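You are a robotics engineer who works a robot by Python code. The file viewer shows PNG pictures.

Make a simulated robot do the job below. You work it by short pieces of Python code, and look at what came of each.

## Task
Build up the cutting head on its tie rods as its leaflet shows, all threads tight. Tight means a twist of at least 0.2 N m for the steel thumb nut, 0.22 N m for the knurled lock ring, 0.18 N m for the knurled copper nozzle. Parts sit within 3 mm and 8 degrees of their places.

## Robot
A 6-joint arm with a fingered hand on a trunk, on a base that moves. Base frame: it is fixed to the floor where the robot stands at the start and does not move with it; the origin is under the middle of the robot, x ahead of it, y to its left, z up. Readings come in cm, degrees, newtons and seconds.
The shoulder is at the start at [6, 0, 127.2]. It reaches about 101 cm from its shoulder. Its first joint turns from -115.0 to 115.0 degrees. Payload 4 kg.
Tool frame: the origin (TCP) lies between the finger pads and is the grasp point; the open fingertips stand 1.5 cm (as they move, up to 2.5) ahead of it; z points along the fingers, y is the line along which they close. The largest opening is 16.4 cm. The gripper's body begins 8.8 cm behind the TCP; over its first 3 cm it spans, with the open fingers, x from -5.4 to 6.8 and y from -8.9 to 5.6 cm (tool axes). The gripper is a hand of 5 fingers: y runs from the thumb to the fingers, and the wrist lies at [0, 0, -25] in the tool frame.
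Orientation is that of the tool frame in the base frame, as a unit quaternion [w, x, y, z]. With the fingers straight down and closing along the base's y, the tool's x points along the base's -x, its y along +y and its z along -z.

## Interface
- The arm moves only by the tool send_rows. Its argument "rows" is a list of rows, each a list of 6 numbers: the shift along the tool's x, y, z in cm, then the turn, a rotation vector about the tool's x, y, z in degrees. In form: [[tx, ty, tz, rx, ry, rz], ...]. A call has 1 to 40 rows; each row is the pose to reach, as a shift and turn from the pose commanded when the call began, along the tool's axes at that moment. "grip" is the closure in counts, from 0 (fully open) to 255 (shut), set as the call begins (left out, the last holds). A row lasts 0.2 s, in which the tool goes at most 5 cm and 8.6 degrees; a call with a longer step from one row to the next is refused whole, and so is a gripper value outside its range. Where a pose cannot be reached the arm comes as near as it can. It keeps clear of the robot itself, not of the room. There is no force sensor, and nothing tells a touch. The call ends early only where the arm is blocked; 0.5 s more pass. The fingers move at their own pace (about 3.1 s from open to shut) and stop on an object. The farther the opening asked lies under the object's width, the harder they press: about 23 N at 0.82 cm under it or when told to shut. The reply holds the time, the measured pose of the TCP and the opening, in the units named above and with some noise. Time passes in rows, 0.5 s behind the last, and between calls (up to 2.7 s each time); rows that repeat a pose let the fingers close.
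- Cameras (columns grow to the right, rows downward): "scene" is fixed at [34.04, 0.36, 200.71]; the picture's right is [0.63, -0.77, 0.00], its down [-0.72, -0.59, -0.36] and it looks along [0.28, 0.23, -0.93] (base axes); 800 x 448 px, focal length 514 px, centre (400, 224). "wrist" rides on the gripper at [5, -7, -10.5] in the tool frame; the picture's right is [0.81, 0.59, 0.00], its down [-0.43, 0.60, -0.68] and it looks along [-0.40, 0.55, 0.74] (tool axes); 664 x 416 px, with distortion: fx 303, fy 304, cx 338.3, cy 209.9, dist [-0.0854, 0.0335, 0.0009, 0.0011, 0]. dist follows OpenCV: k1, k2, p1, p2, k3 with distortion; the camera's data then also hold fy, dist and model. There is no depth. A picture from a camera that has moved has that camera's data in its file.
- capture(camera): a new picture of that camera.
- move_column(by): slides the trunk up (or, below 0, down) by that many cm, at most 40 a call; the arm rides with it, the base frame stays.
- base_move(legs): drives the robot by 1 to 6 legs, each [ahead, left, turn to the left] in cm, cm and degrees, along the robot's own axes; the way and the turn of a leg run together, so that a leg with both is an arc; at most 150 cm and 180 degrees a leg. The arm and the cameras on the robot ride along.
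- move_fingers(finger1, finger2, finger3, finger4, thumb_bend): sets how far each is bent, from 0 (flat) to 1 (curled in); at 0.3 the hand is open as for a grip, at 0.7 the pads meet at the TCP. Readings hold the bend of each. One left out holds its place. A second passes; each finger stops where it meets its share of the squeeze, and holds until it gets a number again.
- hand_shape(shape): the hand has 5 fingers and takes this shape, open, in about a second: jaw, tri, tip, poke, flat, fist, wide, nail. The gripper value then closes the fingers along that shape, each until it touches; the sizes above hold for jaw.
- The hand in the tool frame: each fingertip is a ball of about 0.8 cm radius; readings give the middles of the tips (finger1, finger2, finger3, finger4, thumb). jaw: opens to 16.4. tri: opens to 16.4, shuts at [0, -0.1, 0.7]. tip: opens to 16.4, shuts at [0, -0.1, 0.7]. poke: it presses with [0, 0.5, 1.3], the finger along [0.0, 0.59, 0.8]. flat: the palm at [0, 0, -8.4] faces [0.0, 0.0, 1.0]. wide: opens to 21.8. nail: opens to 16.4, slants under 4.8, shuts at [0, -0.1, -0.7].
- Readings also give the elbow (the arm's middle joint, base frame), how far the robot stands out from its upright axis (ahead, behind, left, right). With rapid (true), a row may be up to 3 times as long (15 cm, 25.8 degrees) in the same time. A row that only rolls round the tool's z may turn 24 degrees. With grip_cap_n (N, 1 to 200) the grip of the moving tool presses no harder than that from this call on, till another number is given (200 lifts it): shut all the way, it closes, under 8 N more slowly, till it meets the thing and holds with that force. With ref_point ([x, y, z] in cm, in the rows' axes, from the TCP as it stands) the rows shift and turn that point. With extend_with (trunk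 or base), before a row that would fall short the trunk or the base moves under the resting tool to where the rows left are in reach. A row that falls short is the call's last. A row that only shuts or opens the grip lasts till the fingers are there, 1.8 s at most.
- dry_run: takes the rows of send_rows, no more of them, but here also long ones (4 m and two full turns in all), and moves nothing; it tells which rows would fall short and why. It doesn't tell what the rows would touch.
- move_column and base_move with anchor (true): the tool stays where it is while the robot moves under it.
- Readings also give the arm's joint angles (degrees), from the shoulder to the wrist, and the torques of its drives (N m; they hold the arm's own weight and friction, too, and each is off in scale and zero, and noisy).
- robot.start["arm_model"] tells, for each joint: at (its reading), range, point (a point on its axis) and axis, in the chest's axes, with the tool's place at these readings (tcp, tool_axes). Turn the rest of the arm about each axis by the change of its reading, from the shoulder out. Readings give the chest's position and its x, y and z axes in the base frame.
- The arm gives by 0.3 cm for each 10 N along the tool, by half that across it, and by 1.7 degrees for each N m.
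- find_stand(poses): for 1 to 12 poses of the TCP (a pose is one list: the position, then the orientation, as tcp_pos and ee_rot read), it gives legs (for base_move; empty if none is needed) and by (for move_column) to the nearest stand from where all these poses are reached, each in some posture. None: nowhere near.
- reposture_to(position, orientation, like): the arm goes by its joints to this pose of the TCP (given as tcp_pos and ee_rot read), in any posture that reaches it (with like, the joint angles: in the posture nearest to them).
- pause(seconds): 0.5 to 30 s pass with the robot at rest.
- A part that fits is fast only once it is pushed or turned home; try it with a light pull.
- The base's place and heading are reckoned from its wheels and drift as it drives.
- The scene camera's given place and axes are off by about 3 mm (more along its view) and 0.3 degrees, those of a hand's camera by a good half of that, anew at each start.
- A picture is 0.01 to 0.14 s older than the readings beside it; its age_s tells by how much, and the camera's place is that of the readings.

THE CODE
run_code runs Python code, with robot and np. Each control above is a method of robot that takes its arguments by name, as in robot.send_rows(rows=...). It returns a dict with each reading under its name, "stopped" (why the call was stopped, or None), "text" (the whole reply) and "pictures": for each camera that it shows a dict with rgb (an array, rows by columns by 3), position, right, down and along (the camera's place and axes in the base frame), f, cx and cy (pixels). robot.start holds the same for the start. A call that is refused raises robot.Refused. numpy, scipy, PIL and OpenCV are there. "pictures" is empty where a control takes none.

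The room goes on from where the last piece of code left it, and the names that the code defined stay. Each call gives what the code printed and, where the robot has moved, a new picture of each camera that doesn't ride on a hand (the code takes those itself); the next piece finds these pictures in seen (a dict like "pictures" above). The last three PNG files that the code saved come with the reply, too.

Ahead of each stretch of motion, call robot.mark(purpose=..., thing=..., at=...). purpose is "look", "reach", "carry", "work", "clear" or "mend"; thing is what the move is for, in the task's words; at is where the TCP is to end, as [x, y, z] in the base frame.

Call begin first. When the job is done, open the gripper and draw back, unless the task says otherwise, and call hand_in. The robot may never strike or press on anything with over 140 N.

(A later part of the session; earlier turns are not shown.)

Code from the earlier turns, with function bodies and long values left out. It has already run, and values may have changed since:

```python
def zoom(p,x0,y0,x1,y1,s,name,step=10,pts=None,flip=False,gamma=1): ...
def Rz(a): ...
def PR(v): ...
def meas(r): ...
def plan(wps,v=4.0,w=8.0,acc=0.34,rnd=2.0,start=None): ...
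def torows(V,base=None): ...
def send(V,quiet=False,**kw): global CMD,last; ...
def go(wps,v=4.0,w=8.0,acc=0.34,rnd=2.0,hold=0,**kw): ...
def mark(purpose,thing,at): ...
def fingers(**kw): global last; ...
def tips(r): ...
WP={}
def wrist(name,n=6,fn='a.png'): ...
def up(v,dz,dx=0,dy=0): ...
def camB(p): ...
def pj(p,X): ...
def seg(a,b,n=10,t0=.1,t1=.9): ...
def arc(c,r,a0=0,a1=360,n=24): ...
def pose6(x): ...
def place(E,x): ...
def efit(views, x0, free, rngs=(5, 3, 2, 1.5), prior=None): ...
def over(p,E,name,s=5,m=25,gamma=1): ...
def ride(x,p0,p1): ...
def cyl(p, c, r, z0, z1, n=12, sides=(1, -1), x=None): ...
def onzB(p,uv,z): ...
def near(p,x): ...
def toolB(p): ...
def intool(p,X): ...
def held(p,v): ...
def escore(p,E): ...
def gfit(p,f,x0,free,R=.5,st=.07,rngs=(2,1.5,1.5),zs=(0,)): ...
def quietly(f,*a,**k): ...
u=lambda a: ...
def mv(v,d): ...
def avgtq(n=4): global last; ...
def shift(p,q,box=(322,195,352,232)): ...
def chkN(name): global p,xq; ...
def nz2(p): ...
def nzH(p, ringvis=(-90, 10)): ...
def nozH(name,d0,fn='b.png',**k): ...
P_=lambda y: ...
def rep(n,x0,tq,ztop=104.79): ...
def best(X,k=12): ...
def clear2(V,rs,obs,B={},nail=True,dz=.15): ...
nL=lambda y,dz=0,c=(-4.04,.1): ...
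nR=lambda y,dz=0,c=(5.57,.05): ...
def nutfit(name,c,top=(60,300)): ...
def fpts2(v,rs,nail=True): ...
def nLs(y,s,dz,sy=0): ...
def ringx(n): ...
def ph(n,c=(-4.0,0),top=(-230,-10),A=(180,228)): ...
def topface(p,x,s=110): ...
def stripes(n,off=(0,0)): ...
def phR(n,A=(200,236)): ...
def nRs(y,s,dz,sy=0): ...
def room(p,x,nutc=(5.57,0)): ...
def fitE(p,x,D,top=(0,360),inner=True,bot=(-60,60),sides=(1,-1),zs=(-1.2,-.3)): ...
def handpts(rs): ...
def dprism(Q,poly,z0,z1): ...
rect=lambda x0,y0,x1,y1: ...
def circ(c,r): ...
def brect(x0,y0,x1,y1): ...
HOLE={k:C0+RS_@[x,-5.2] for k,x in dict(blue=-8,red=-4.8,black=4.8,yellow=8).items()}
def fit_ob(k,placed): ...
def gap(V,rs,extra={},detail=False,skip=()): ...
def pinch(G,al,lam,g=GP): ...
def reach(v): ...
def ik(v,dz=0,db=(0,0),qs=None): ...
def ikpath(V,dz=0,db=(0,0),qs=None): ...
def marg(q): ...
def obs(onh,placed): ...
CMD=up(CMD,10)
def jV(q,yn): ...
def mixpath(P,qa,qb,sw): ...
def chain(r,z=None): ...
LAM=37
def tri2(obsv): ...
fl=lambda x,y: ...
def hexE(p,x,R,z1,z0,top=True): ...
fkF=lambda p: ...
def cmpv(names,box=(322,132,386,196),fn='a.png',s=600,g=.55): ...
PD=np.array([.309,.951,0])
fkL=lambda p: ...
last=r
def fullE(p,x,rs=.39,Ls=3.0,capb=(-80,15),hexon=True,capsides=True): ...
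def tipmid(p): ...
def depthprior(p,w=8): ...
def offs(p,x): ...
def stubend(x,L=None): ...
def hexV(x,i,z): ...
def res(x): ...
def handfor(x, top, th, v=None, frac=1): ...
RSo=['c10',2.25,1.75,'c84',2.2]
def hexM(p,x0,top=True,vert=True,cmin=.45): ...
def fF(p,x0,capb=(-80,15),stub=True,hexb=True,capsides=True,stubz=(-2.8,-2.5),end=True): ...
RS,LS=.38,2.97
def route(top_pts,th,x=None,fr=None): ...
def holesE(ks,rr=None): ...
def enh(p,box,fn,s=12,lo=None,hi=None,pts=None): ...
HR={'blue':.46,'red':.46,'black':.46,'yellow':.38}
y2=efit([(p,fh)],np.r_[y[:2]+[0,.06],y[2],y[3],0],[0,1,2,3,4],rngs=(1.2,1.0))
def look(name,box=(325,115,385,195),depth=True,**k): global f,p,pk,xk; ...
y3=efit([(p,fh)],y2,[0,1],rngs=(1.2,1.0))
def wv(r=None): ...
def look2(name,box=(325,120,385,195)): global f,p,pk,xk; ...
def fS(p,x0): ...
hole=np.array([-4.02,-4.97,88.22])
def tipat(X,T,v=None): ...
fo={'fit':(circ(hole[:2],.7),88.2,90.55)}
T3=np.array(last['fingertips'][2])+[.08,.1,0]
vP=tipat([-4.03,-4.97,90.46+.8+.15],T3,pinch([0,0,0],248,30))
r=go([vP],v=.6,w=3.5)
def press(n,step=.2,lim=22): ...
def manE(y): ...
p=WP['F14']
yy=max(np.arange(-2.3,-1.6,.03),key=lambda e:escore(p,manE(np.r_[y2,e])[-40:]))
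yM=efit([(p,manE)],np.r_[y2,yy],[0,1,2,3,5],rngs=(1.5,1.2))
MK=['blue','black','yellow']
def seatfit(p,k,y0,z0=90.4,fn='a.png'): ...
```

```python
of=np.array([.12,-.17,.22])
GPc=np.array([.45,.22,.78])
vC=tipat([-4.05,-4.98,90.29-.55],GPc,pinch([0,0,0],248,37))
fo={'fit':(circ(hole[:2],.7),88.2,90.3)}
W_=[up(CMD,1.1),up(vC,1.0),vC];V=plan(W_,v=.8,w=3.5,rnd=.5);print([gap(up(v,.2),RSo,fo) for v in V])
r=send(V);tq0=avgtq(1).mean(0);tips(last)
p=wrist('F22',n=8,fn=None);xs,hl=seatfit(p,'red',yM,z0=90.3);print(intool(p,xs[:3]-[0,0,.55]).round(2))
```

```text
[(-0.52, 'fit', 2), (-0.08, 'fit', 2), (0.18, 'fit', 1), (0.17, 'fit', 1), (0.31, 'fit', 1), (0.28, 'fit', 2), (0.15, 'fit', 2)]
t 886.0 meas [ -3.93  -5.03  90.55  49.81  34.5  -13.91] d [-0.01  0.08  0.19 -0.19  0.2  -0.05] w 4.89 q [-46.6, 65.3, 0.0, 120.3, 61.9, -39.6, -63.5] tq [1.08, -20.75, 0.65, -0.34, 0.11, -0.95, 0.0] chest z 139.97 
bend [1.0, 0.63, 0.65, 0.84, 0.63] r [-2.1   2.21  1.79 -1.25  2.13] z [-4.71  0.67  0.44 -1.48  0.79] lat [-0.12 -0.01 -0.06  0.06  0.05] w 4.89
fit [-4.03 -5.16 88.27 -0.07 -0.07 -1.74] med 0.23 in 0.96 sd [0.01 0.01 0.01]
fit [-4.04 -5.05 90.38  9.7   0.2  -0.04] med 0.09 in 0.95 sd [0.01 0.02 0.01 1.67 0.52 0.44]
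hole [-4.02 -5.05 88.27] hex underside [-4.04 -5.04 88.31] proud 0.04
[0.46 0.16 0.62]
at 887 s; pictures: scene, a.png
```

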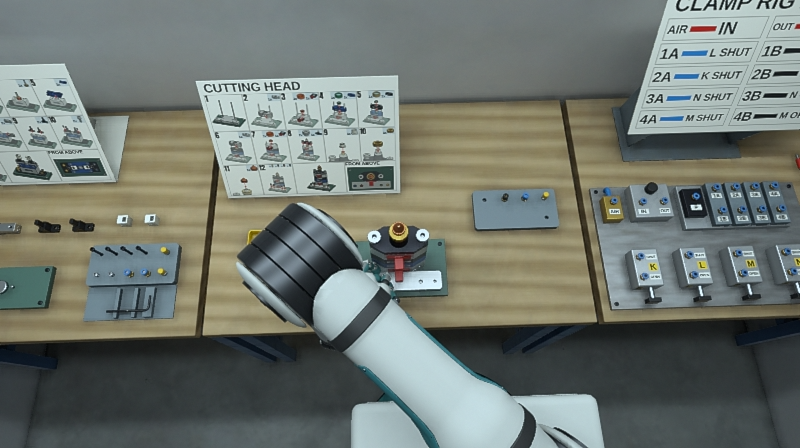

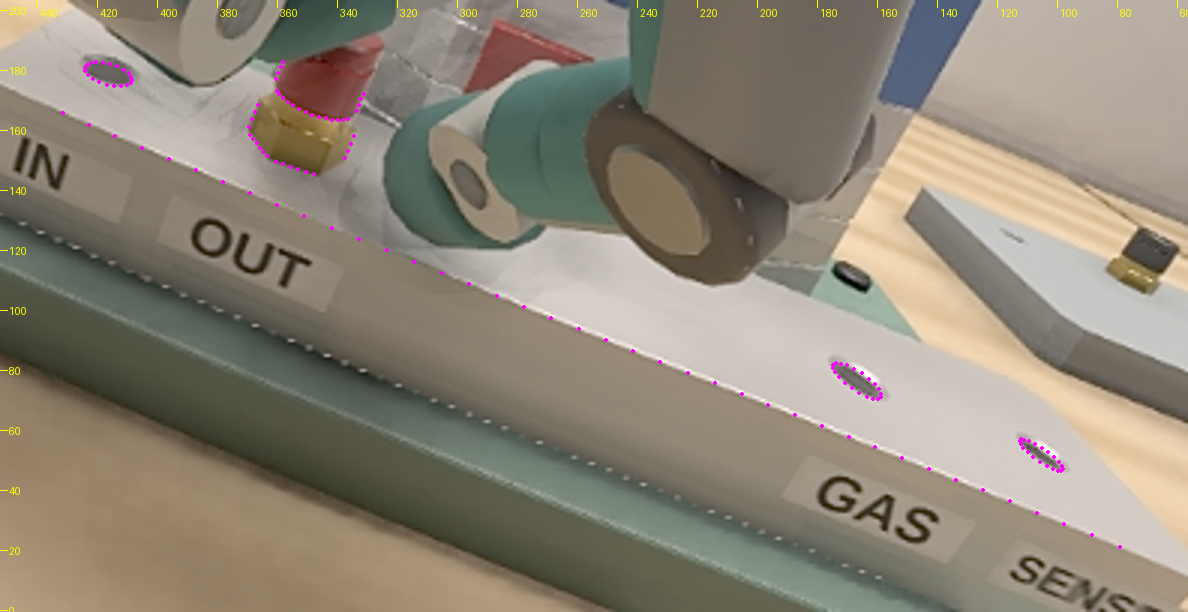

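```python
r=fingers(finger2=0.69,thumb_bend=0.685);print(wv())
for dz in (.2,.25):
    r=send([up(CMD,dz)],quiet=True);tips(r);print('pull',wv())
p=wrist('F23',n=6,fn=None);cmpv(['F22','F23'],box=(305,105,405,195),s=700)
```

```text
bend [1.0, 0.66, 0.65, 0.84, 0.7] r [-2.1   1.68  1.79 -1.25  1.29] z [-4.71  0.75  0.44 -1.48  0.76] lat [-0.12  0.04 -0.06  0.06  0.02] w 4.58
[-0.2  1.1 -1.1]
bend [1.0, 0.66, 0.65, 0.84, 0.7] r [-2.1   1.56  1.79 -1.25  1.28] z [-4.71  0.83  0.44 -1.48  0.63] lat [-0.12  0.03 -0.06  0.06  0.04] w 4.5
pull [ 0.3 -1.1  1.7]
bend [1.0, 0.65, 0.65, 0.84, 0.7] r [-2.1   1.57  1.79 -1.25  1.16] z [-4.71  0.91  0.44 -1.48  0.55] lat [-0.12  0.12 -0.06  0.06  0.01] w 4.46
pull [-0.  -0.6  1.9]
at 889 s; pictures: scene, a.png
```

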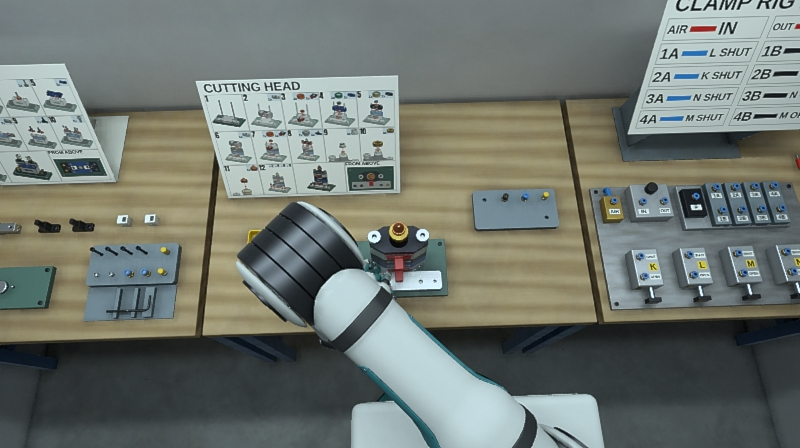

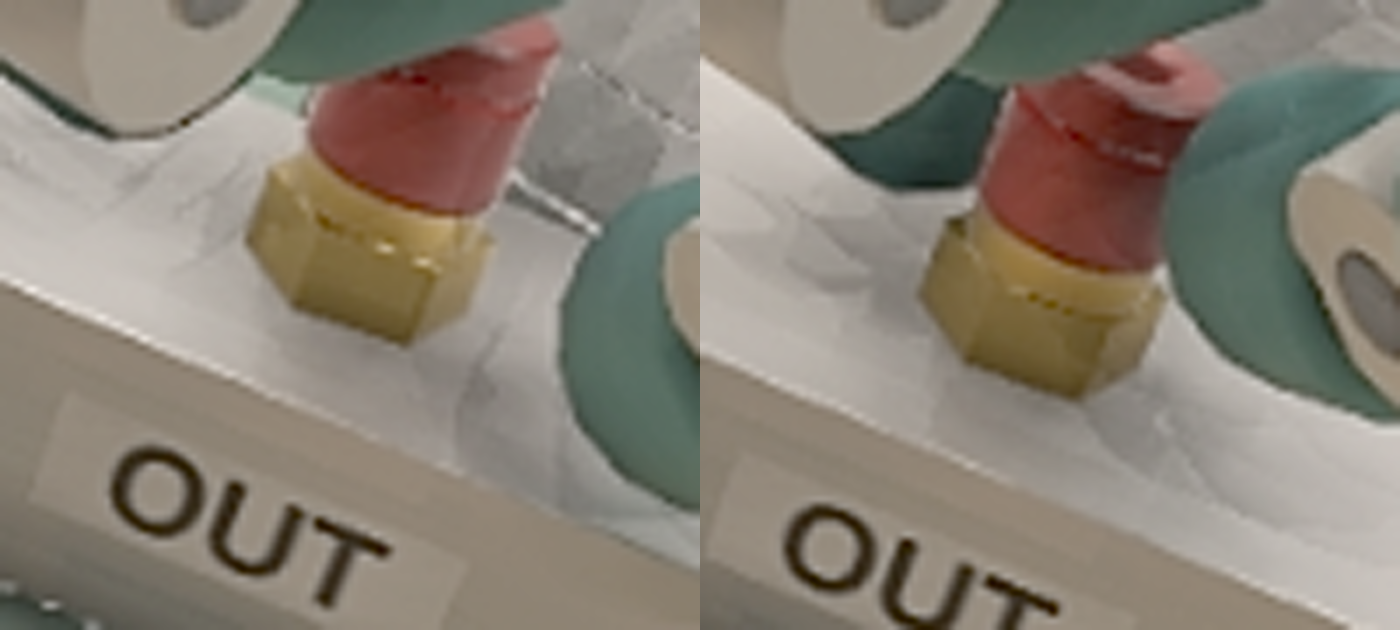

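```python
mark('clear','red fitting',up(CMD,3,-.8,-4))
r=fingers(finger2=0.63,thumb_bend=0.63)
RSo=['c10',2.25,1.75,'c84',2.2]
vB=tipat([27.04,14.74,88.03],GPc,pinch([0,0,0],250,37))
W_=[up(CMD,1.6,-.2,-.5),up(CMD,3,-.6,-4.6),np.r_[4,-11.5,94.3,CMD[3:]],np.r_[15,-8,94.3,vB[3:]],up(vB,5,-2,-5),up(vB,2.2)]
V=plan(W_,v=3.2,acc=.25,rnd=1.5);ob=obs(['black','blue','yellow'],['red']);print(len(V),[gap(v,RSo,ob)[0] for v in V])
Q=ikpath(V);print(min(marg(q).min() for q in Q))
if min(gap(v,RSo,ob)[0] for v in V[1:])>0.1:
    mark('reach','black fitting',vB);r=send(V);tips(r);p=wrist('F24')
```

```text
bend [1.0, 0.63, 0.65, 0.84, 0.63] r [-2.1   2.09  1.79 -1.25  2.35] z [-4.71  0.86  0.44 -1.48  0.8 ] lat [-0.12 -0.06 -0.06  0.06  0.02] w 5.11
20 [0.28, 0.97, 2.51, 3.44, 2.26, 2.37, 2.68, 4.53, 4.28, 4.82, 5.53, 4.92, 5.73, 6.49, 5.55, 5.39, 4.12, 2.25, 1.2, 0.84]
6.264702625796531
t 895.5 meas [ 27.21  14.7   90.93  52.11  34.98 -12.47] d [0.02 0.08 0.08 0.11 0.21 0.19] w 4.94 q [9.2, 66.4, 0.0, 105.8, 12.5, -29.6, -74.5] tq [0.88, -24.76, 0.89, -2.22, 0.06, -1.02, 0.01] chest z 139.89 
bend [1.0, 0.63, 0.66, 0.84, 0.63] r [-2.1   2.33  1.79 -1.25  2.18] z [-4.71  0.69  0.44 -1.48  0.69] lat [-0.12 -0.03 -0.06  0.06  0.  ] w 4.94
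at 896 s; pictures: scene, a.png
```

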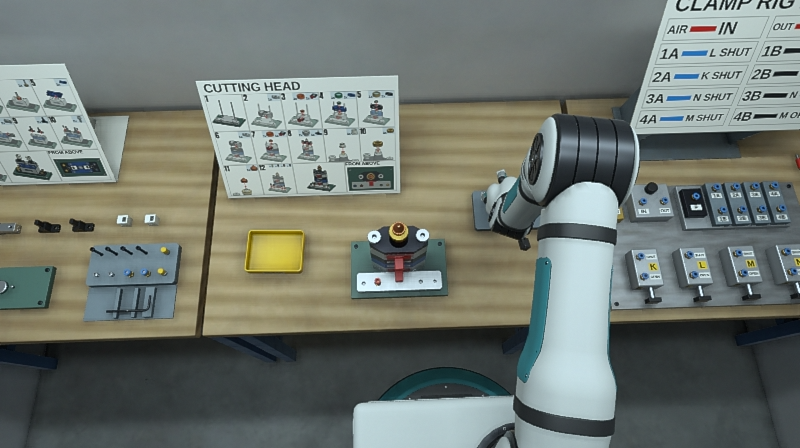

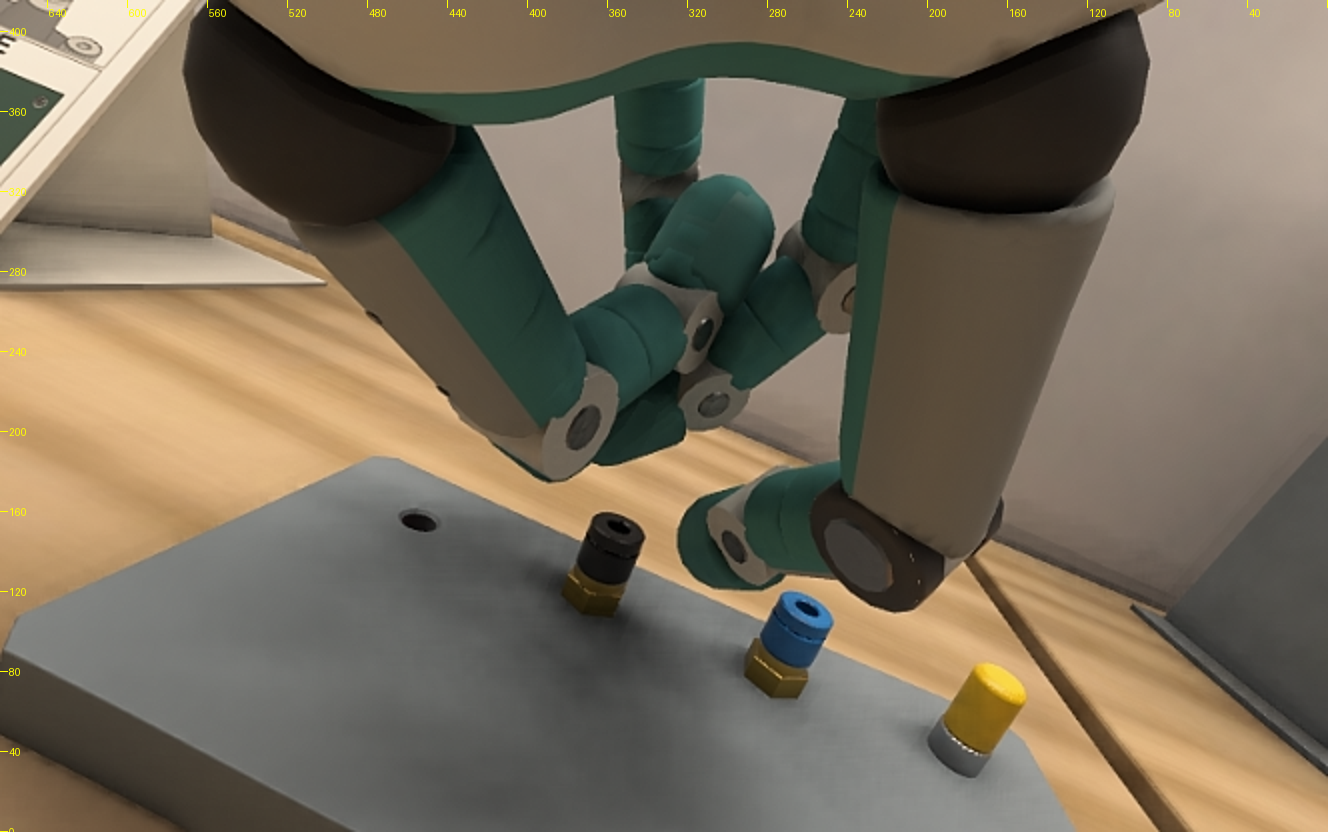

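```python
def upfit(p,x0,fk_,free=(0,1),fn='b.png'):
    x=quietly(gfit,p,fk_(p),np.r_[x0[:3],0,0,0],list(free),R=.3)
    x[3]=max(range(0,60,2),key=lambda y:escore(p,hexE(p,np.r_[x[:3],y,0,0],.8,-1.5,-2.07)))
    if fn: over(p,np.r_[fk_(p)(x),hexE(p,x,.8,-1.5,-2.07)],fn,s=8,m=40,gamma=.6)
    return x
xk=upfit(p,[27.04,14.74,88.61],fkF,fn=None);xb=upfit(p,[31.85,14.7,88.61],fkF,fn=None)
GT=np.array([.57,.36,.76])
sh=xk[:3]-[0,0,.58]-held(p,GT)[:3];print(sh.round(2));vB=CMD+np.r_[sh,0,0,0];dp=PR(CMD)[1]@PD
r=go([up(mv(vB,.25*dp),1.2),up(mv(vB,.15*dp),.4),vB],v=.8,rnd=.4);tips(r);tq0=np.array(r['joint torques'])
p=wrist('F25',n=6,fn=None);xk=upfit(p,xk,fkL);print(intool(p,xk[:3]-[0,0,.58]).round(2))
```

```text
fit [27.   14.74 88.61  0.    0.    0.  ] med 0.12 in 1.0 sd [0.   0.01]
fit [31.81 14.67 88.61  0.    0.    0.  ] med 0.12 in 1.0 sd [0.   0.01]
[ 0.24 -0.08 -2.11]
t 896.8 meas [ 27.28  14.49  88.95  52.11  34.98 -12.47] d [-0.14 -0.05  0.21  0.11  0.21  0.19] w 4.94 q [9.5, 69.5, 0.0, 103.5, 11.9, -30.4, -74.0] tq [0.99, -24.11, 0.65, -2.27, 0.13, -1.01, -0.06] chest z 139.89 
bend [1.0, 0.63, 0.66, 0.84, 0.63] r [-2.1   2.33  1.79 -1.25  2.18] z [-4.71  0.69  0.44 -1.48  0.69] lat [-0.12 -0.03 -0.06  0.06  0.  ] w 4.94
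fit [27.   14.48 88.61  0.    0.    0.  ] med 0.2 in 0.96 sd [0.   0.01]
[0.69 0.19 0.69]
at 897 s; pictures: scene, b.png
```

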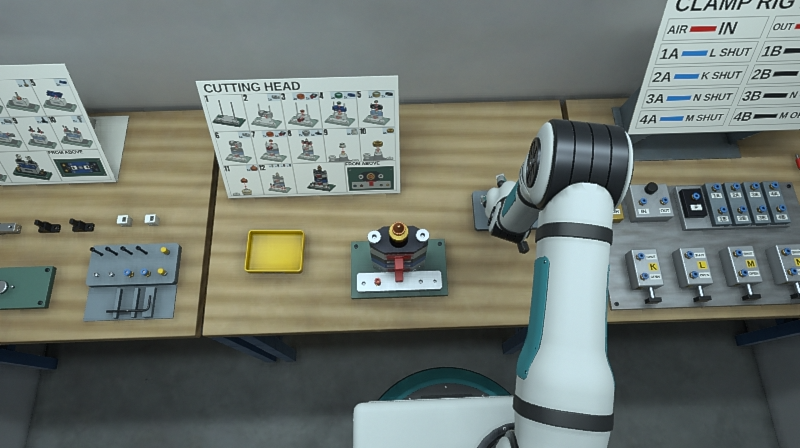

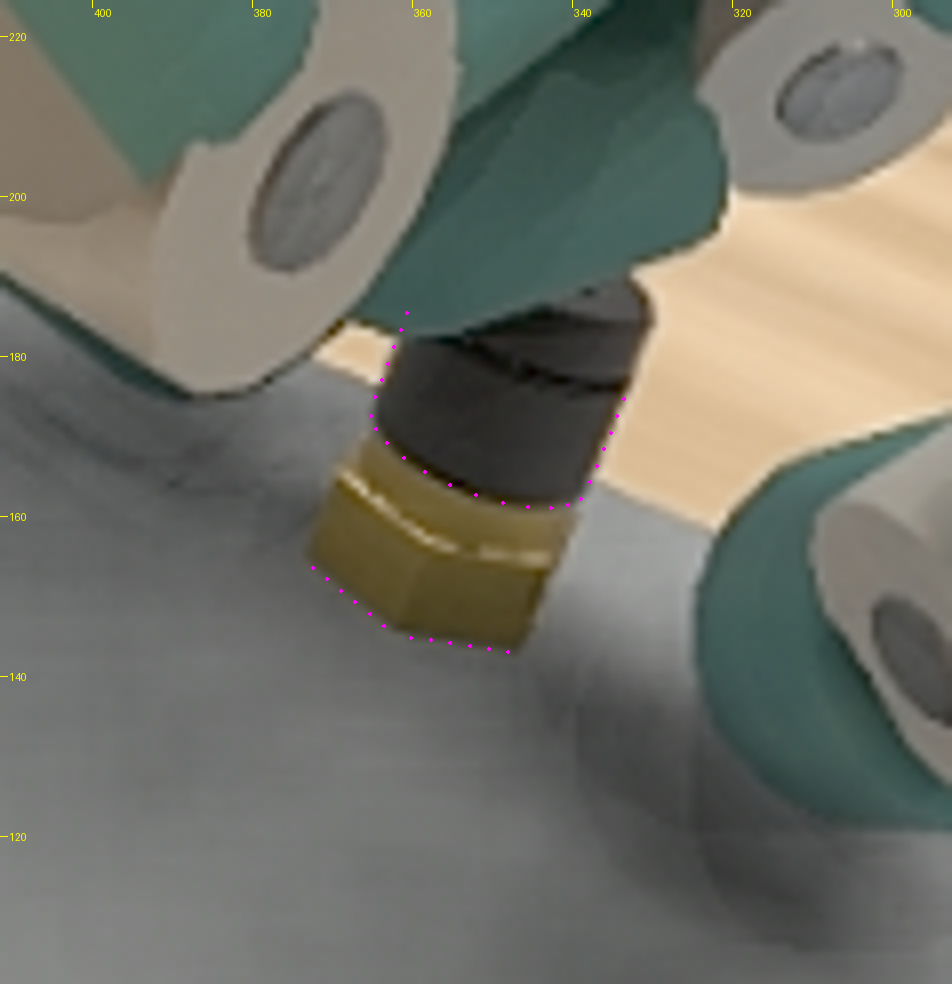

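```python
r=fingers(finger2=0.69,thumb_bend=0.685)
p=wrist('F26',n=3,fn=None)
T=np.array(r['fingertips']);dd=np.linalg.norm(T[1]-T[4]);print('tip distance',dd.round(2))
if 2.4<dd<3.05:
    mark('carry','black fitting',pinch([*HOLE['black'],89.75],320,LAM))
    r=go([up(CMD,2.4)],v=.8,acc=.25);tips(r)
    p=wrist('F27',n=8,fn=None);cmpv(['F25','F26','F27'],box=(320,120,390,200),s=480)
```

```text
bend [1.0, 0.65, 0.66, 0.84, 0.7] r [-2.1   1.76  1.79 -1.25  1.31] z [-4.71  0.74  0.44 -1.48  0.68] lat [-0.12 -0.05 -0.06  0.06 -0.05] w 4.51
tip distance 2.92
t 899.8 meas [ 27.37  14.56  91.38  52.11  35.05 -12.38] d [-0.05  0.02  0.24  0.11  0.28  0.28] w 4.29 q [9.6, 65.8, 0.0, 106.3, 12.0, -29.5, -74.4] tq [1.49, -23.99, 0.64, -2.3, -0.03, -0.91, -0.06] chest z 139.89 
bend [1.0, 0.64, 0.66, 0.84, 0.69] r [-2.1   1.7   1.79 -1.25  1.  ] z [-4.71  1.02  0.44 -1.48  0.46] lat [-0.12  0.16 -0.06  0.06  0.  ] w 4.29
at 900 s; pictures: scene, a.png
```

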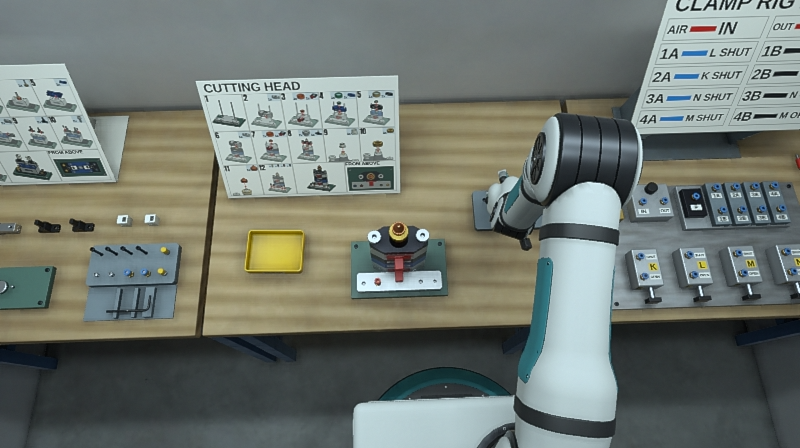

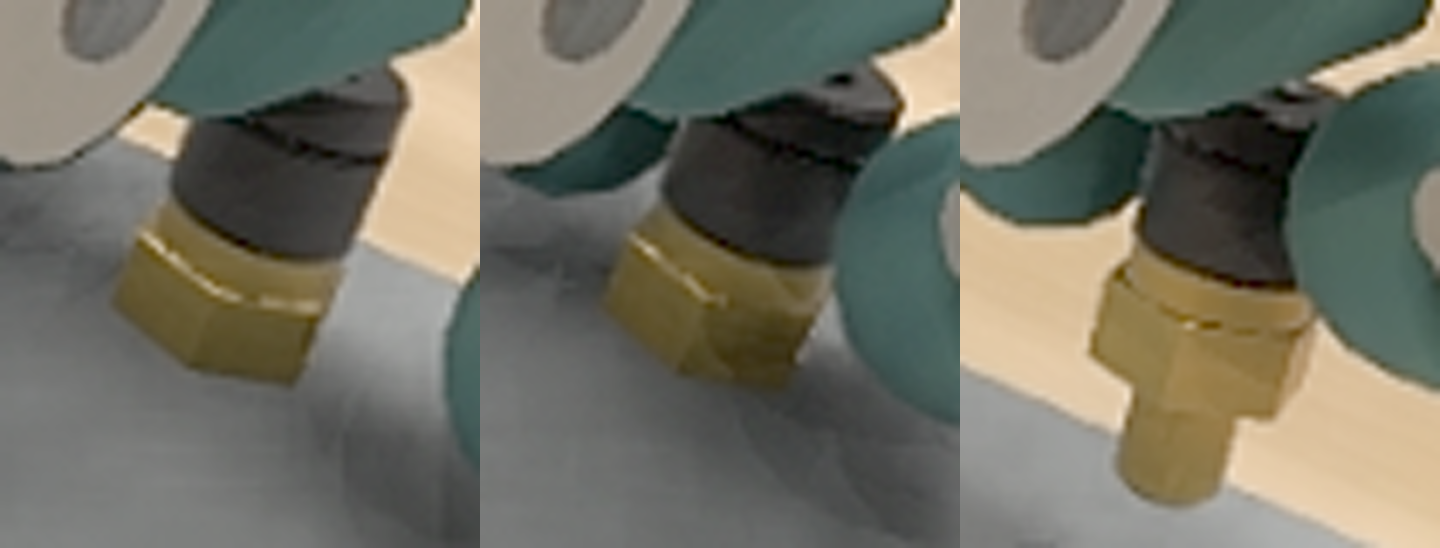

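```python
def fF(p,x0,capb=(-80,25),stub=True,hexb=True,right=False,stubz=(-2.8,-2.5),end=True,vert='both'):
    g=hexM(p,x0,vert=vert)(.8,-1.5,-2.07)
    def f(x):
        rs,Ls=x[6:8] if len(x)>6 else (RS,LS);a=near(p,x);E=[place(arc([0,0,-1.16],.67,a+capb[0],a+capb[1],12),x)]
        if stub: E.append(cyl(p,(0,0),rs,*stubz,5,x=x))
        if stub and end: E.append(place(arc([0,0,-Ls],rs-.05,a-70,a+70,11),x))
        E+=[cyl(p,(0,0),.67,-1.1,-.6,5,(-1,),x=x)]
        if right: E+=[cyl(p,(0,0),.67,-.3,-.1,3,(1,),x=x)]
        if hexb: E.append(place(g,x))
        return np.concatenate(E)
    return f
def heldfit(p,x0,fn='a.png',**k):
    M=tipmid(p);t,R=toolB(p);c=camB(p)[0]-M;c[2]=0;c/=np.linalg.norm(c);s_=np.cross([0,0,1],c);bs=(-1,)
    for til in range(-14,15,4):
      for dz in np.arange(.2,1.0,.08):
        for ds in np.arange(-.2,.21,.1):
          for dy in (-10,0,10):
            x=np.r_[0,0,0,x0[3]+dy,til*c[0],til*c[1]];x[:3]=M+ds*s_+pose6(x)[1][:,2]*dz;sc=escore(p,fF(p,x,**k)(x))
            if sc>bs[0]: bs=(sc,x)
    x=bs[1];f=fF(p,x,**k);x=efit([(p,f)],x,range(6),rngs=(2,1.5,1.2),prior=depthprior(p,30));f=fF(p,x,**k);x=efit([(p,f)],x,range(6),rngs=(1.5,1.2),prior=depthprior(p,30))
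    print('offs',offs(p,x),'tool',intool(p,x[:3]-pose6(x)[1][:,2]*.58).round(2));over(p,f(x),fn,s=12,m=20,gamma=.6);return x
p=WP['F27'];xk=heldfit(p,xk);pk=p
```

```text
fit [27.01 14.64 90.78 26.41 -2.67 -6.44] med 0.08 in 0.92 sd [0.01 0.01 0.01 1.19 0.31 0.26]
fit [27.01 14.64 90.78 26.42 -2.67 -6.44] med 0.08 in 0.92 sd [0.01 0.01 0.01 1.19 0.31 0.26]
offs [-0.05 -0.   -0.32] tool [0.75 0.12 0.95]
at 900 s; pictures: a.png
```

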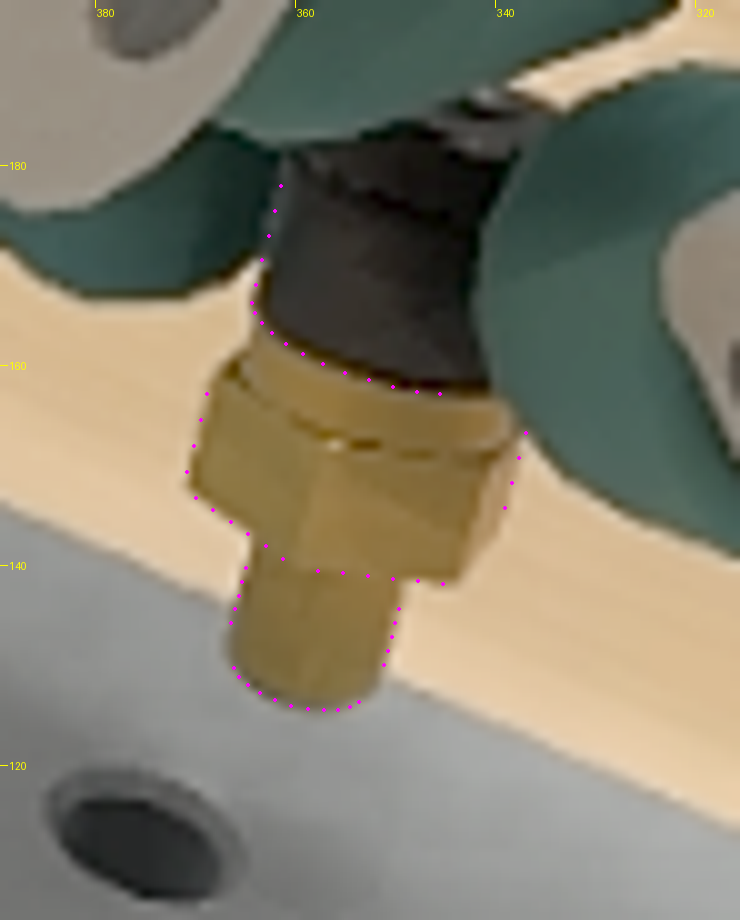

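```python
r=robot.pause(seconds=1.0);last=r;tips(r)
p=wrist('F28',n=6,fn=None);print(shift(WP['F27'],p,(345,124,372,160)))
hB=HOLE['black']+[.08,.2]
ob=obs(['blue','yellow'],['red'])
RSg=['c10',1.7,1.79,'c84',1.0]
for th in range(50,91,5): print(th,[gap(handfor(xk,[*HOLE['black'],z],th),RSo,detail=1.1) for z in (90.5,91.8)])
```

```text
bend [1.0, 0.64, 0.66, 0.84, 0.69] r [-2.1   1.7   1.79 -1.25  1.  ] z [-4.71  1.02  0.44 -1.48  0.46] lat [-0.12  0.16 -0.06  0.06  0.  ] w 4.29
(array([0. , 0.2]), 0.99)
50 [{'stack': (0.44, 2), 'fl1': (0.31, 2), 'man': (0.45, 4)}, {'stack': (0.44, 2), 'h2': (0.74, 2), 'fl1': (0.84, 2), 'fl2': (0.99, 2)}]
55 [{'stack': (0.52, 2), 'fl1': (0.34, 2), 'man': (0.45, 4)}, {'stack': (0.52, 2), 'h2': (0.75, 2), 'fl1': (0.86, 2)}]
60 [{'stack': (0.61, 2), 'fl1': (0.4, 2), 'man': (0.45, 4)}, {'stack': (0.61, 2), 'h2': (0.78, 2), 'fl1': (0.9, 2)}]
65 [{'stack': (0.72, 2), 'fl1': (0.48, 2), 'man': (0.45, 4)}, {'stack': (0.72, 2), 'h2': (0.84, 2), 'fl1': (0.96, 2)}]
70 [{'stack': (0.5, 3), 'fl1': (0.57, 2), 'man': (0.45, 4)}, {'stack': (0.5, 3), 'h2': (0.93, 2), 'fl1': (1.04, 2)}]
75 [{'stack': (0.23, 3), 'fl1': (0.69, 2), 'man': (0.45, 4)}, {'stack': (0.23, 3), 'h2': (1.03, 2)}]
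80 [{'stack': (-0.02, 3), 'fl1': (0.81, 2), 'man': (0.45, 4)}, {'stack': (-0.02, 3)}]
85 [{'stack': (-0.26, 3), 'fl1': (0.94, 2), 'man': (0.45, 4)}, {'stack': (-0.26, 3)}]
90 [{'stack': (-0.49, 3), 'fl1': (1.07, 2), 'man': (0.45, 4)}, {'stack': (-0.49, 3)}]
at 901 s; pictures: scene
```

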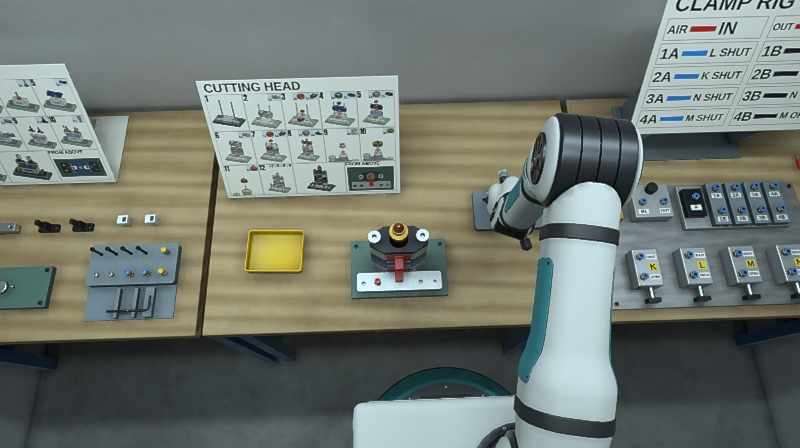

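```python
xk=ride(xk,pk,p);pk=p
W_=route([[24,9,93],[15,-3,93.5],[9,-7.2,93.2],[hB[0]+.6,hB[1]-.7,92.3]],66,fr=[.15,.65,.95,1])
V=plan(W_,v=2.4,w=7,acc=.25,rnd=2.0);g_=[gap(v,RSg,ob)[0] for v in V];print(len(V),g_)
Q=ikpath(V);print(min(marg(q).min() for q in Q),Q[:,5].round(0),Q[:,4].round(0))
t_=robot.dry_run(rows=torows(V))['text'];print(t_[:200])
if min(g_)>.6 and t_.startswith('every'):
    r=send(V);tips(r);p=wrist('F29',n=10)
```

```text
17 [2.7, 3.53, 4.14, 4.9, 5.27, 5.43, 5.97, 6.88, 6.91, 5.79, 4.81, 4.01, 3.65, 3.51, 2.7, 1.81, 1.38]
14.287732653655183 [-30. -31. -33. -35. -37. -38. -40. -41. -43. -45. -46. -46. -45. -45. -45. -45. -45.] [ 11.   7.   1.  -5. -11. -17. -22. -27. -32. -37. -41. -44. -48. -51. -52. -52. -52.]
every row is in reach
fingertips at the last pose, as now bent (base frame): [[60.7, 12.7, 97.7], [58.5, 14.1, 91.8], [59.4, 15.5, 93.4], [59.5, 12.3, 93.4], [61.1, 14.0, 92.1]]
t 904.7 meas [  6.26  -5.35  92.72 115.64  21.64  31.19] d [-0.19  0.08  0.07 -0.02 -0.06  0.12] w 4.29 q [7.9, 62.2, 0.0, 129.8, -51.5, -44.6, -75.9] tq [1.65, -19.98, 0.81, 0.61, -0.23, -1.06, -0.05] chest z 139.88 
bend [1.0, 0.64, 0.66, 0.84, 0.69] r [-2.1   1.7   1.79 -1.25  1.  ] z [-4.71  1.02  0.44 -1.48  0.46] lat [-0.12  0.16 -0.06  0.06  0.  ] w 4.29
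at 905 s; pictures: scene, a.png
```

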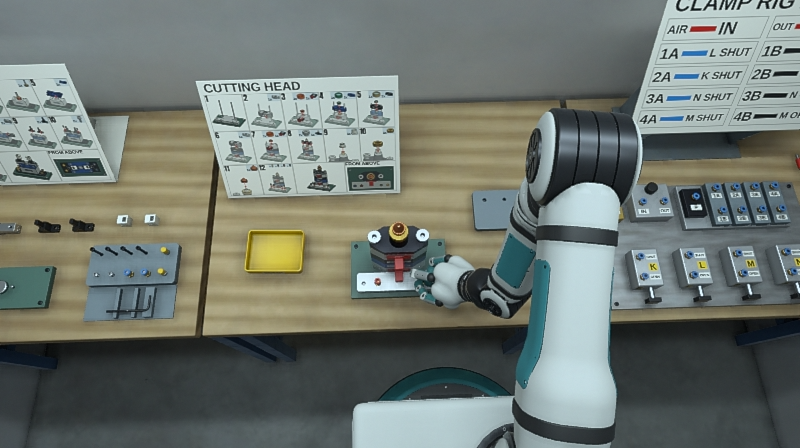

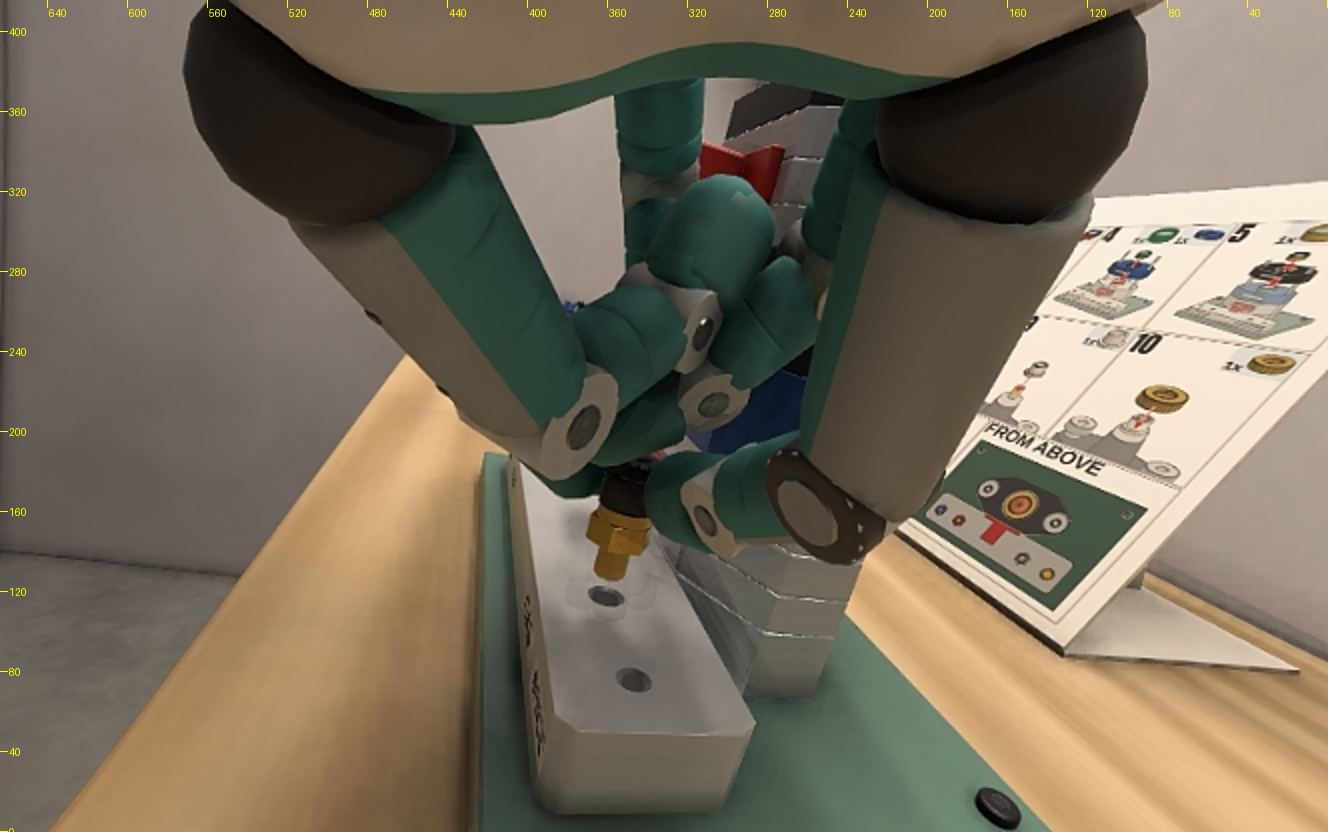

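```python
xk=ride(xk,pk,p);pk=p;f=fF(p,xk);xk=efit([(p,f)],xk,range(6),rngs=(2,1.5,1.2),prior=depthprior(p,30));print(offs(p,xk),stubend(xk).round(2))
enh(p,(325,60,385,135),'a.png',s=14,lo=1,hi=99.9)
for n,uv in [('black',fl(606,596)),('yellow',fl(633,680))]: print(n,onzB(p,uv,88.22).round(2))
```

```text
fit [ 6.   -5.56 92.26 93.55 -0.22  0.05] med 0.06 in 0.92 sd [0.01 0.01 0.01 1.21 0.25 0.3 ]
[-0.02 -0.08 -0.3 ] [ 6.   -5.57 89.29]
black [ 5.22 -5.22 88.22]
yellow [ 8.48 -5.26 88.22]
at 905 s; pictures: a.png
```

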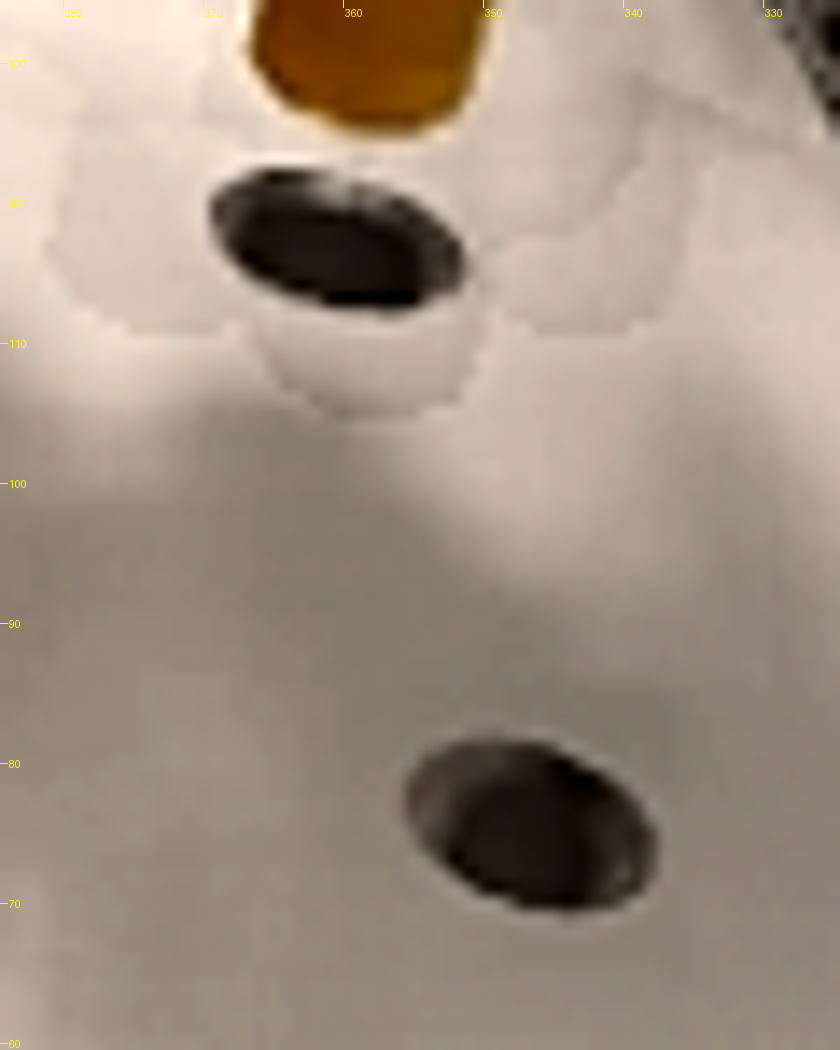

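```python
def twoH(y): return np.r_[arc(y[:3],y[4],0,360,24),arc(y[:3]+np.r_[3.2*u(y[3]),0],y[5],0,360,24)]
yH=quietly(gfit,p,twoH,[5.3,-5.22,88.27,-.6,.48,.38],range(6),R=.2,st=.05,zs=(-.1,0,.1),rngs=(1.5,1.2,1));over(p,twoH(yH),'b.png',s=10,m=12,gamma=.8)
hole=yH[:3].copy()
v1=handfor(xk,hole+[0,0,LS+.3],0);print((v1-CMD).round(2),gap(v1,RSg,detail=1.2))
r=go([v1+np.r_[(CMD-v1)[:2]*.15,.4,0,0,0],v1],v=.7,rnd=.4);tq0=np.array(r['joint torques'])
def look(name,box=(328,105,388,185),**k):
    global p,pk,xk,f,yH,hole
    p=wrist(name,n=8,fn=None);xk=ride(xk,pk,p);pk=p;f=fF(p,xk,**k);xk=efit([(p,f)],xk,range(6),rngs=(2.5,1.5,1.2),prior=depthprior(p,30))
    yH=quietly(gfit,p,twoH,yH,[0,1,2],R=.2,st=.05,zs=(-.1,0,.1),rngs=(1.5,1.2,1));hole=yH[:3].copy()
    print('offs',offs(p,xk),'stub end',stubend(xk).round(2),'hole',hole.round(2))
    zoom(p,*box,12,'a.png',step=10,flip=True,gamma=.75,pts=pj(p,np.r_[f(xk),twoH(yH)][:,:3]))
look('F30')
```

```text
fit [ 5.41 -5.28 88.33 -0.49  0.47  0.38] med 0.08 in 1.0 sd [0.03 0.01 0.02 0.13 0.   0.  ]
[-0.59  0.28 -0.66  0.07  0.2  -0.03] {'stack': (0.94, 3), 'h2': (0.97, 2), 'fl1': (1.08, 2)}
t 905.7 meas [  5.67  -5.06  92.1  115.54  22.26  31.2 ] d [-0.18  0.09  0.11 -0.19  0.36  0.16] w 4.29 q [6.6, 63.6, 0.0, 128.9, -49.8, -45.4, -76.5] tq [1.08, -19.8, 0.86, 0.68, -0.05, -0.88, 0.01] chest z 139.88 
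fit [ 5.34 -5.36 91.64 93.04  0.45  1.39] med 0.13 in 0.98 sd [0.01 0.01 0.01 1.14 0.26 0.38]
fit [ 5.36 -5.34 88.36 -0.49  0.47  0.38] med 0.09 in 0.98 sd [0.03 0.01 0.02]
offs [-0.03 -0.09 -0.3 ] stub end [ 5.27 -5.33 88.67] hole [ 5.36 -5.34 88.36]
at 906 s; pictures: scene, b.png, a.png
```

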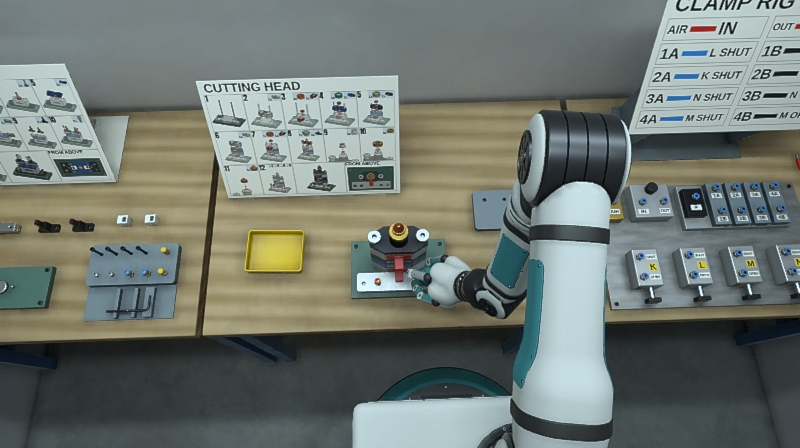

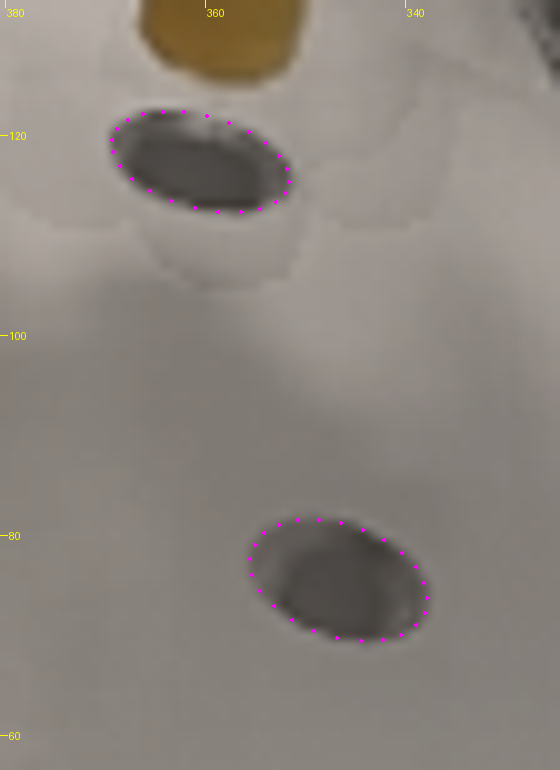

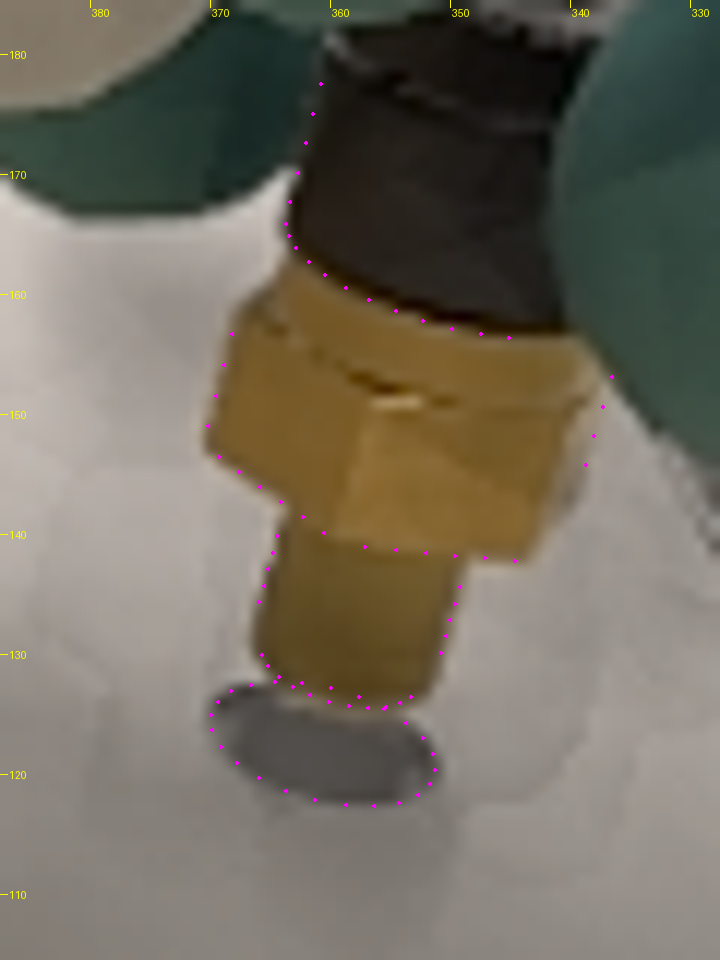

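```python
mark('work','black fitting',up(CMD,-1.2,.15))
v1=up(CMD,-.15,.2,-.01);r=send([v1,up(v1,-.25),up(v1,-.5)]);tips(r);print('F bench',wv())
p=wrist('F31',n=8,fn=None);xk=ride(xk,pk,p);pk=p;f=fF(p,xk,stub=False);xk=efit([(p,f)],xk,range(6),rngs=(2.5,1.5,1.2),prior=depthprior(p,30));print('offs',offs(p,xk),stubend(xk).round(2))
cmpv(['F30','F31'],box=(328,105,388,185),s=600,g=.7)
```

```text
t 906.7 meas [  5.88  -5.35  91.4  115.54  22.26  31.2 ] d [-0.18 -0.2   0.06 -0.19  0.36  0.16] w 4.23 q [7.1, 64.7, 0.0, 128.2, -49.8, -45.6, -77.1] tq [1.57, -19.22, 0.76, 0.83, -0.04, -0.83, -0.07] chest z 139.88 
bend [1.0, 0.64, 0.66, 0.84, 0.69] r [-2.1   1.66  1.79 -1.25  0.94] z [-4.71  1.06  0.44 -1.48  0.33] lat [-0.12  0.03 -0.06  0.06  0.07] w 4.23
F bench [ 1.4 -0.4  1. ]
fit [  5.52  -5.5   90.75 108.23  -7.96 -24.09] med 0.09 in 0.97 sd [0.01 0.01 0.02 2.25 1.07 1.78]
offs [-0.02 -0.06 -0.07] [ 6.73 -5.9  88.06]
at 907 s; pictures: scene, a.png
```

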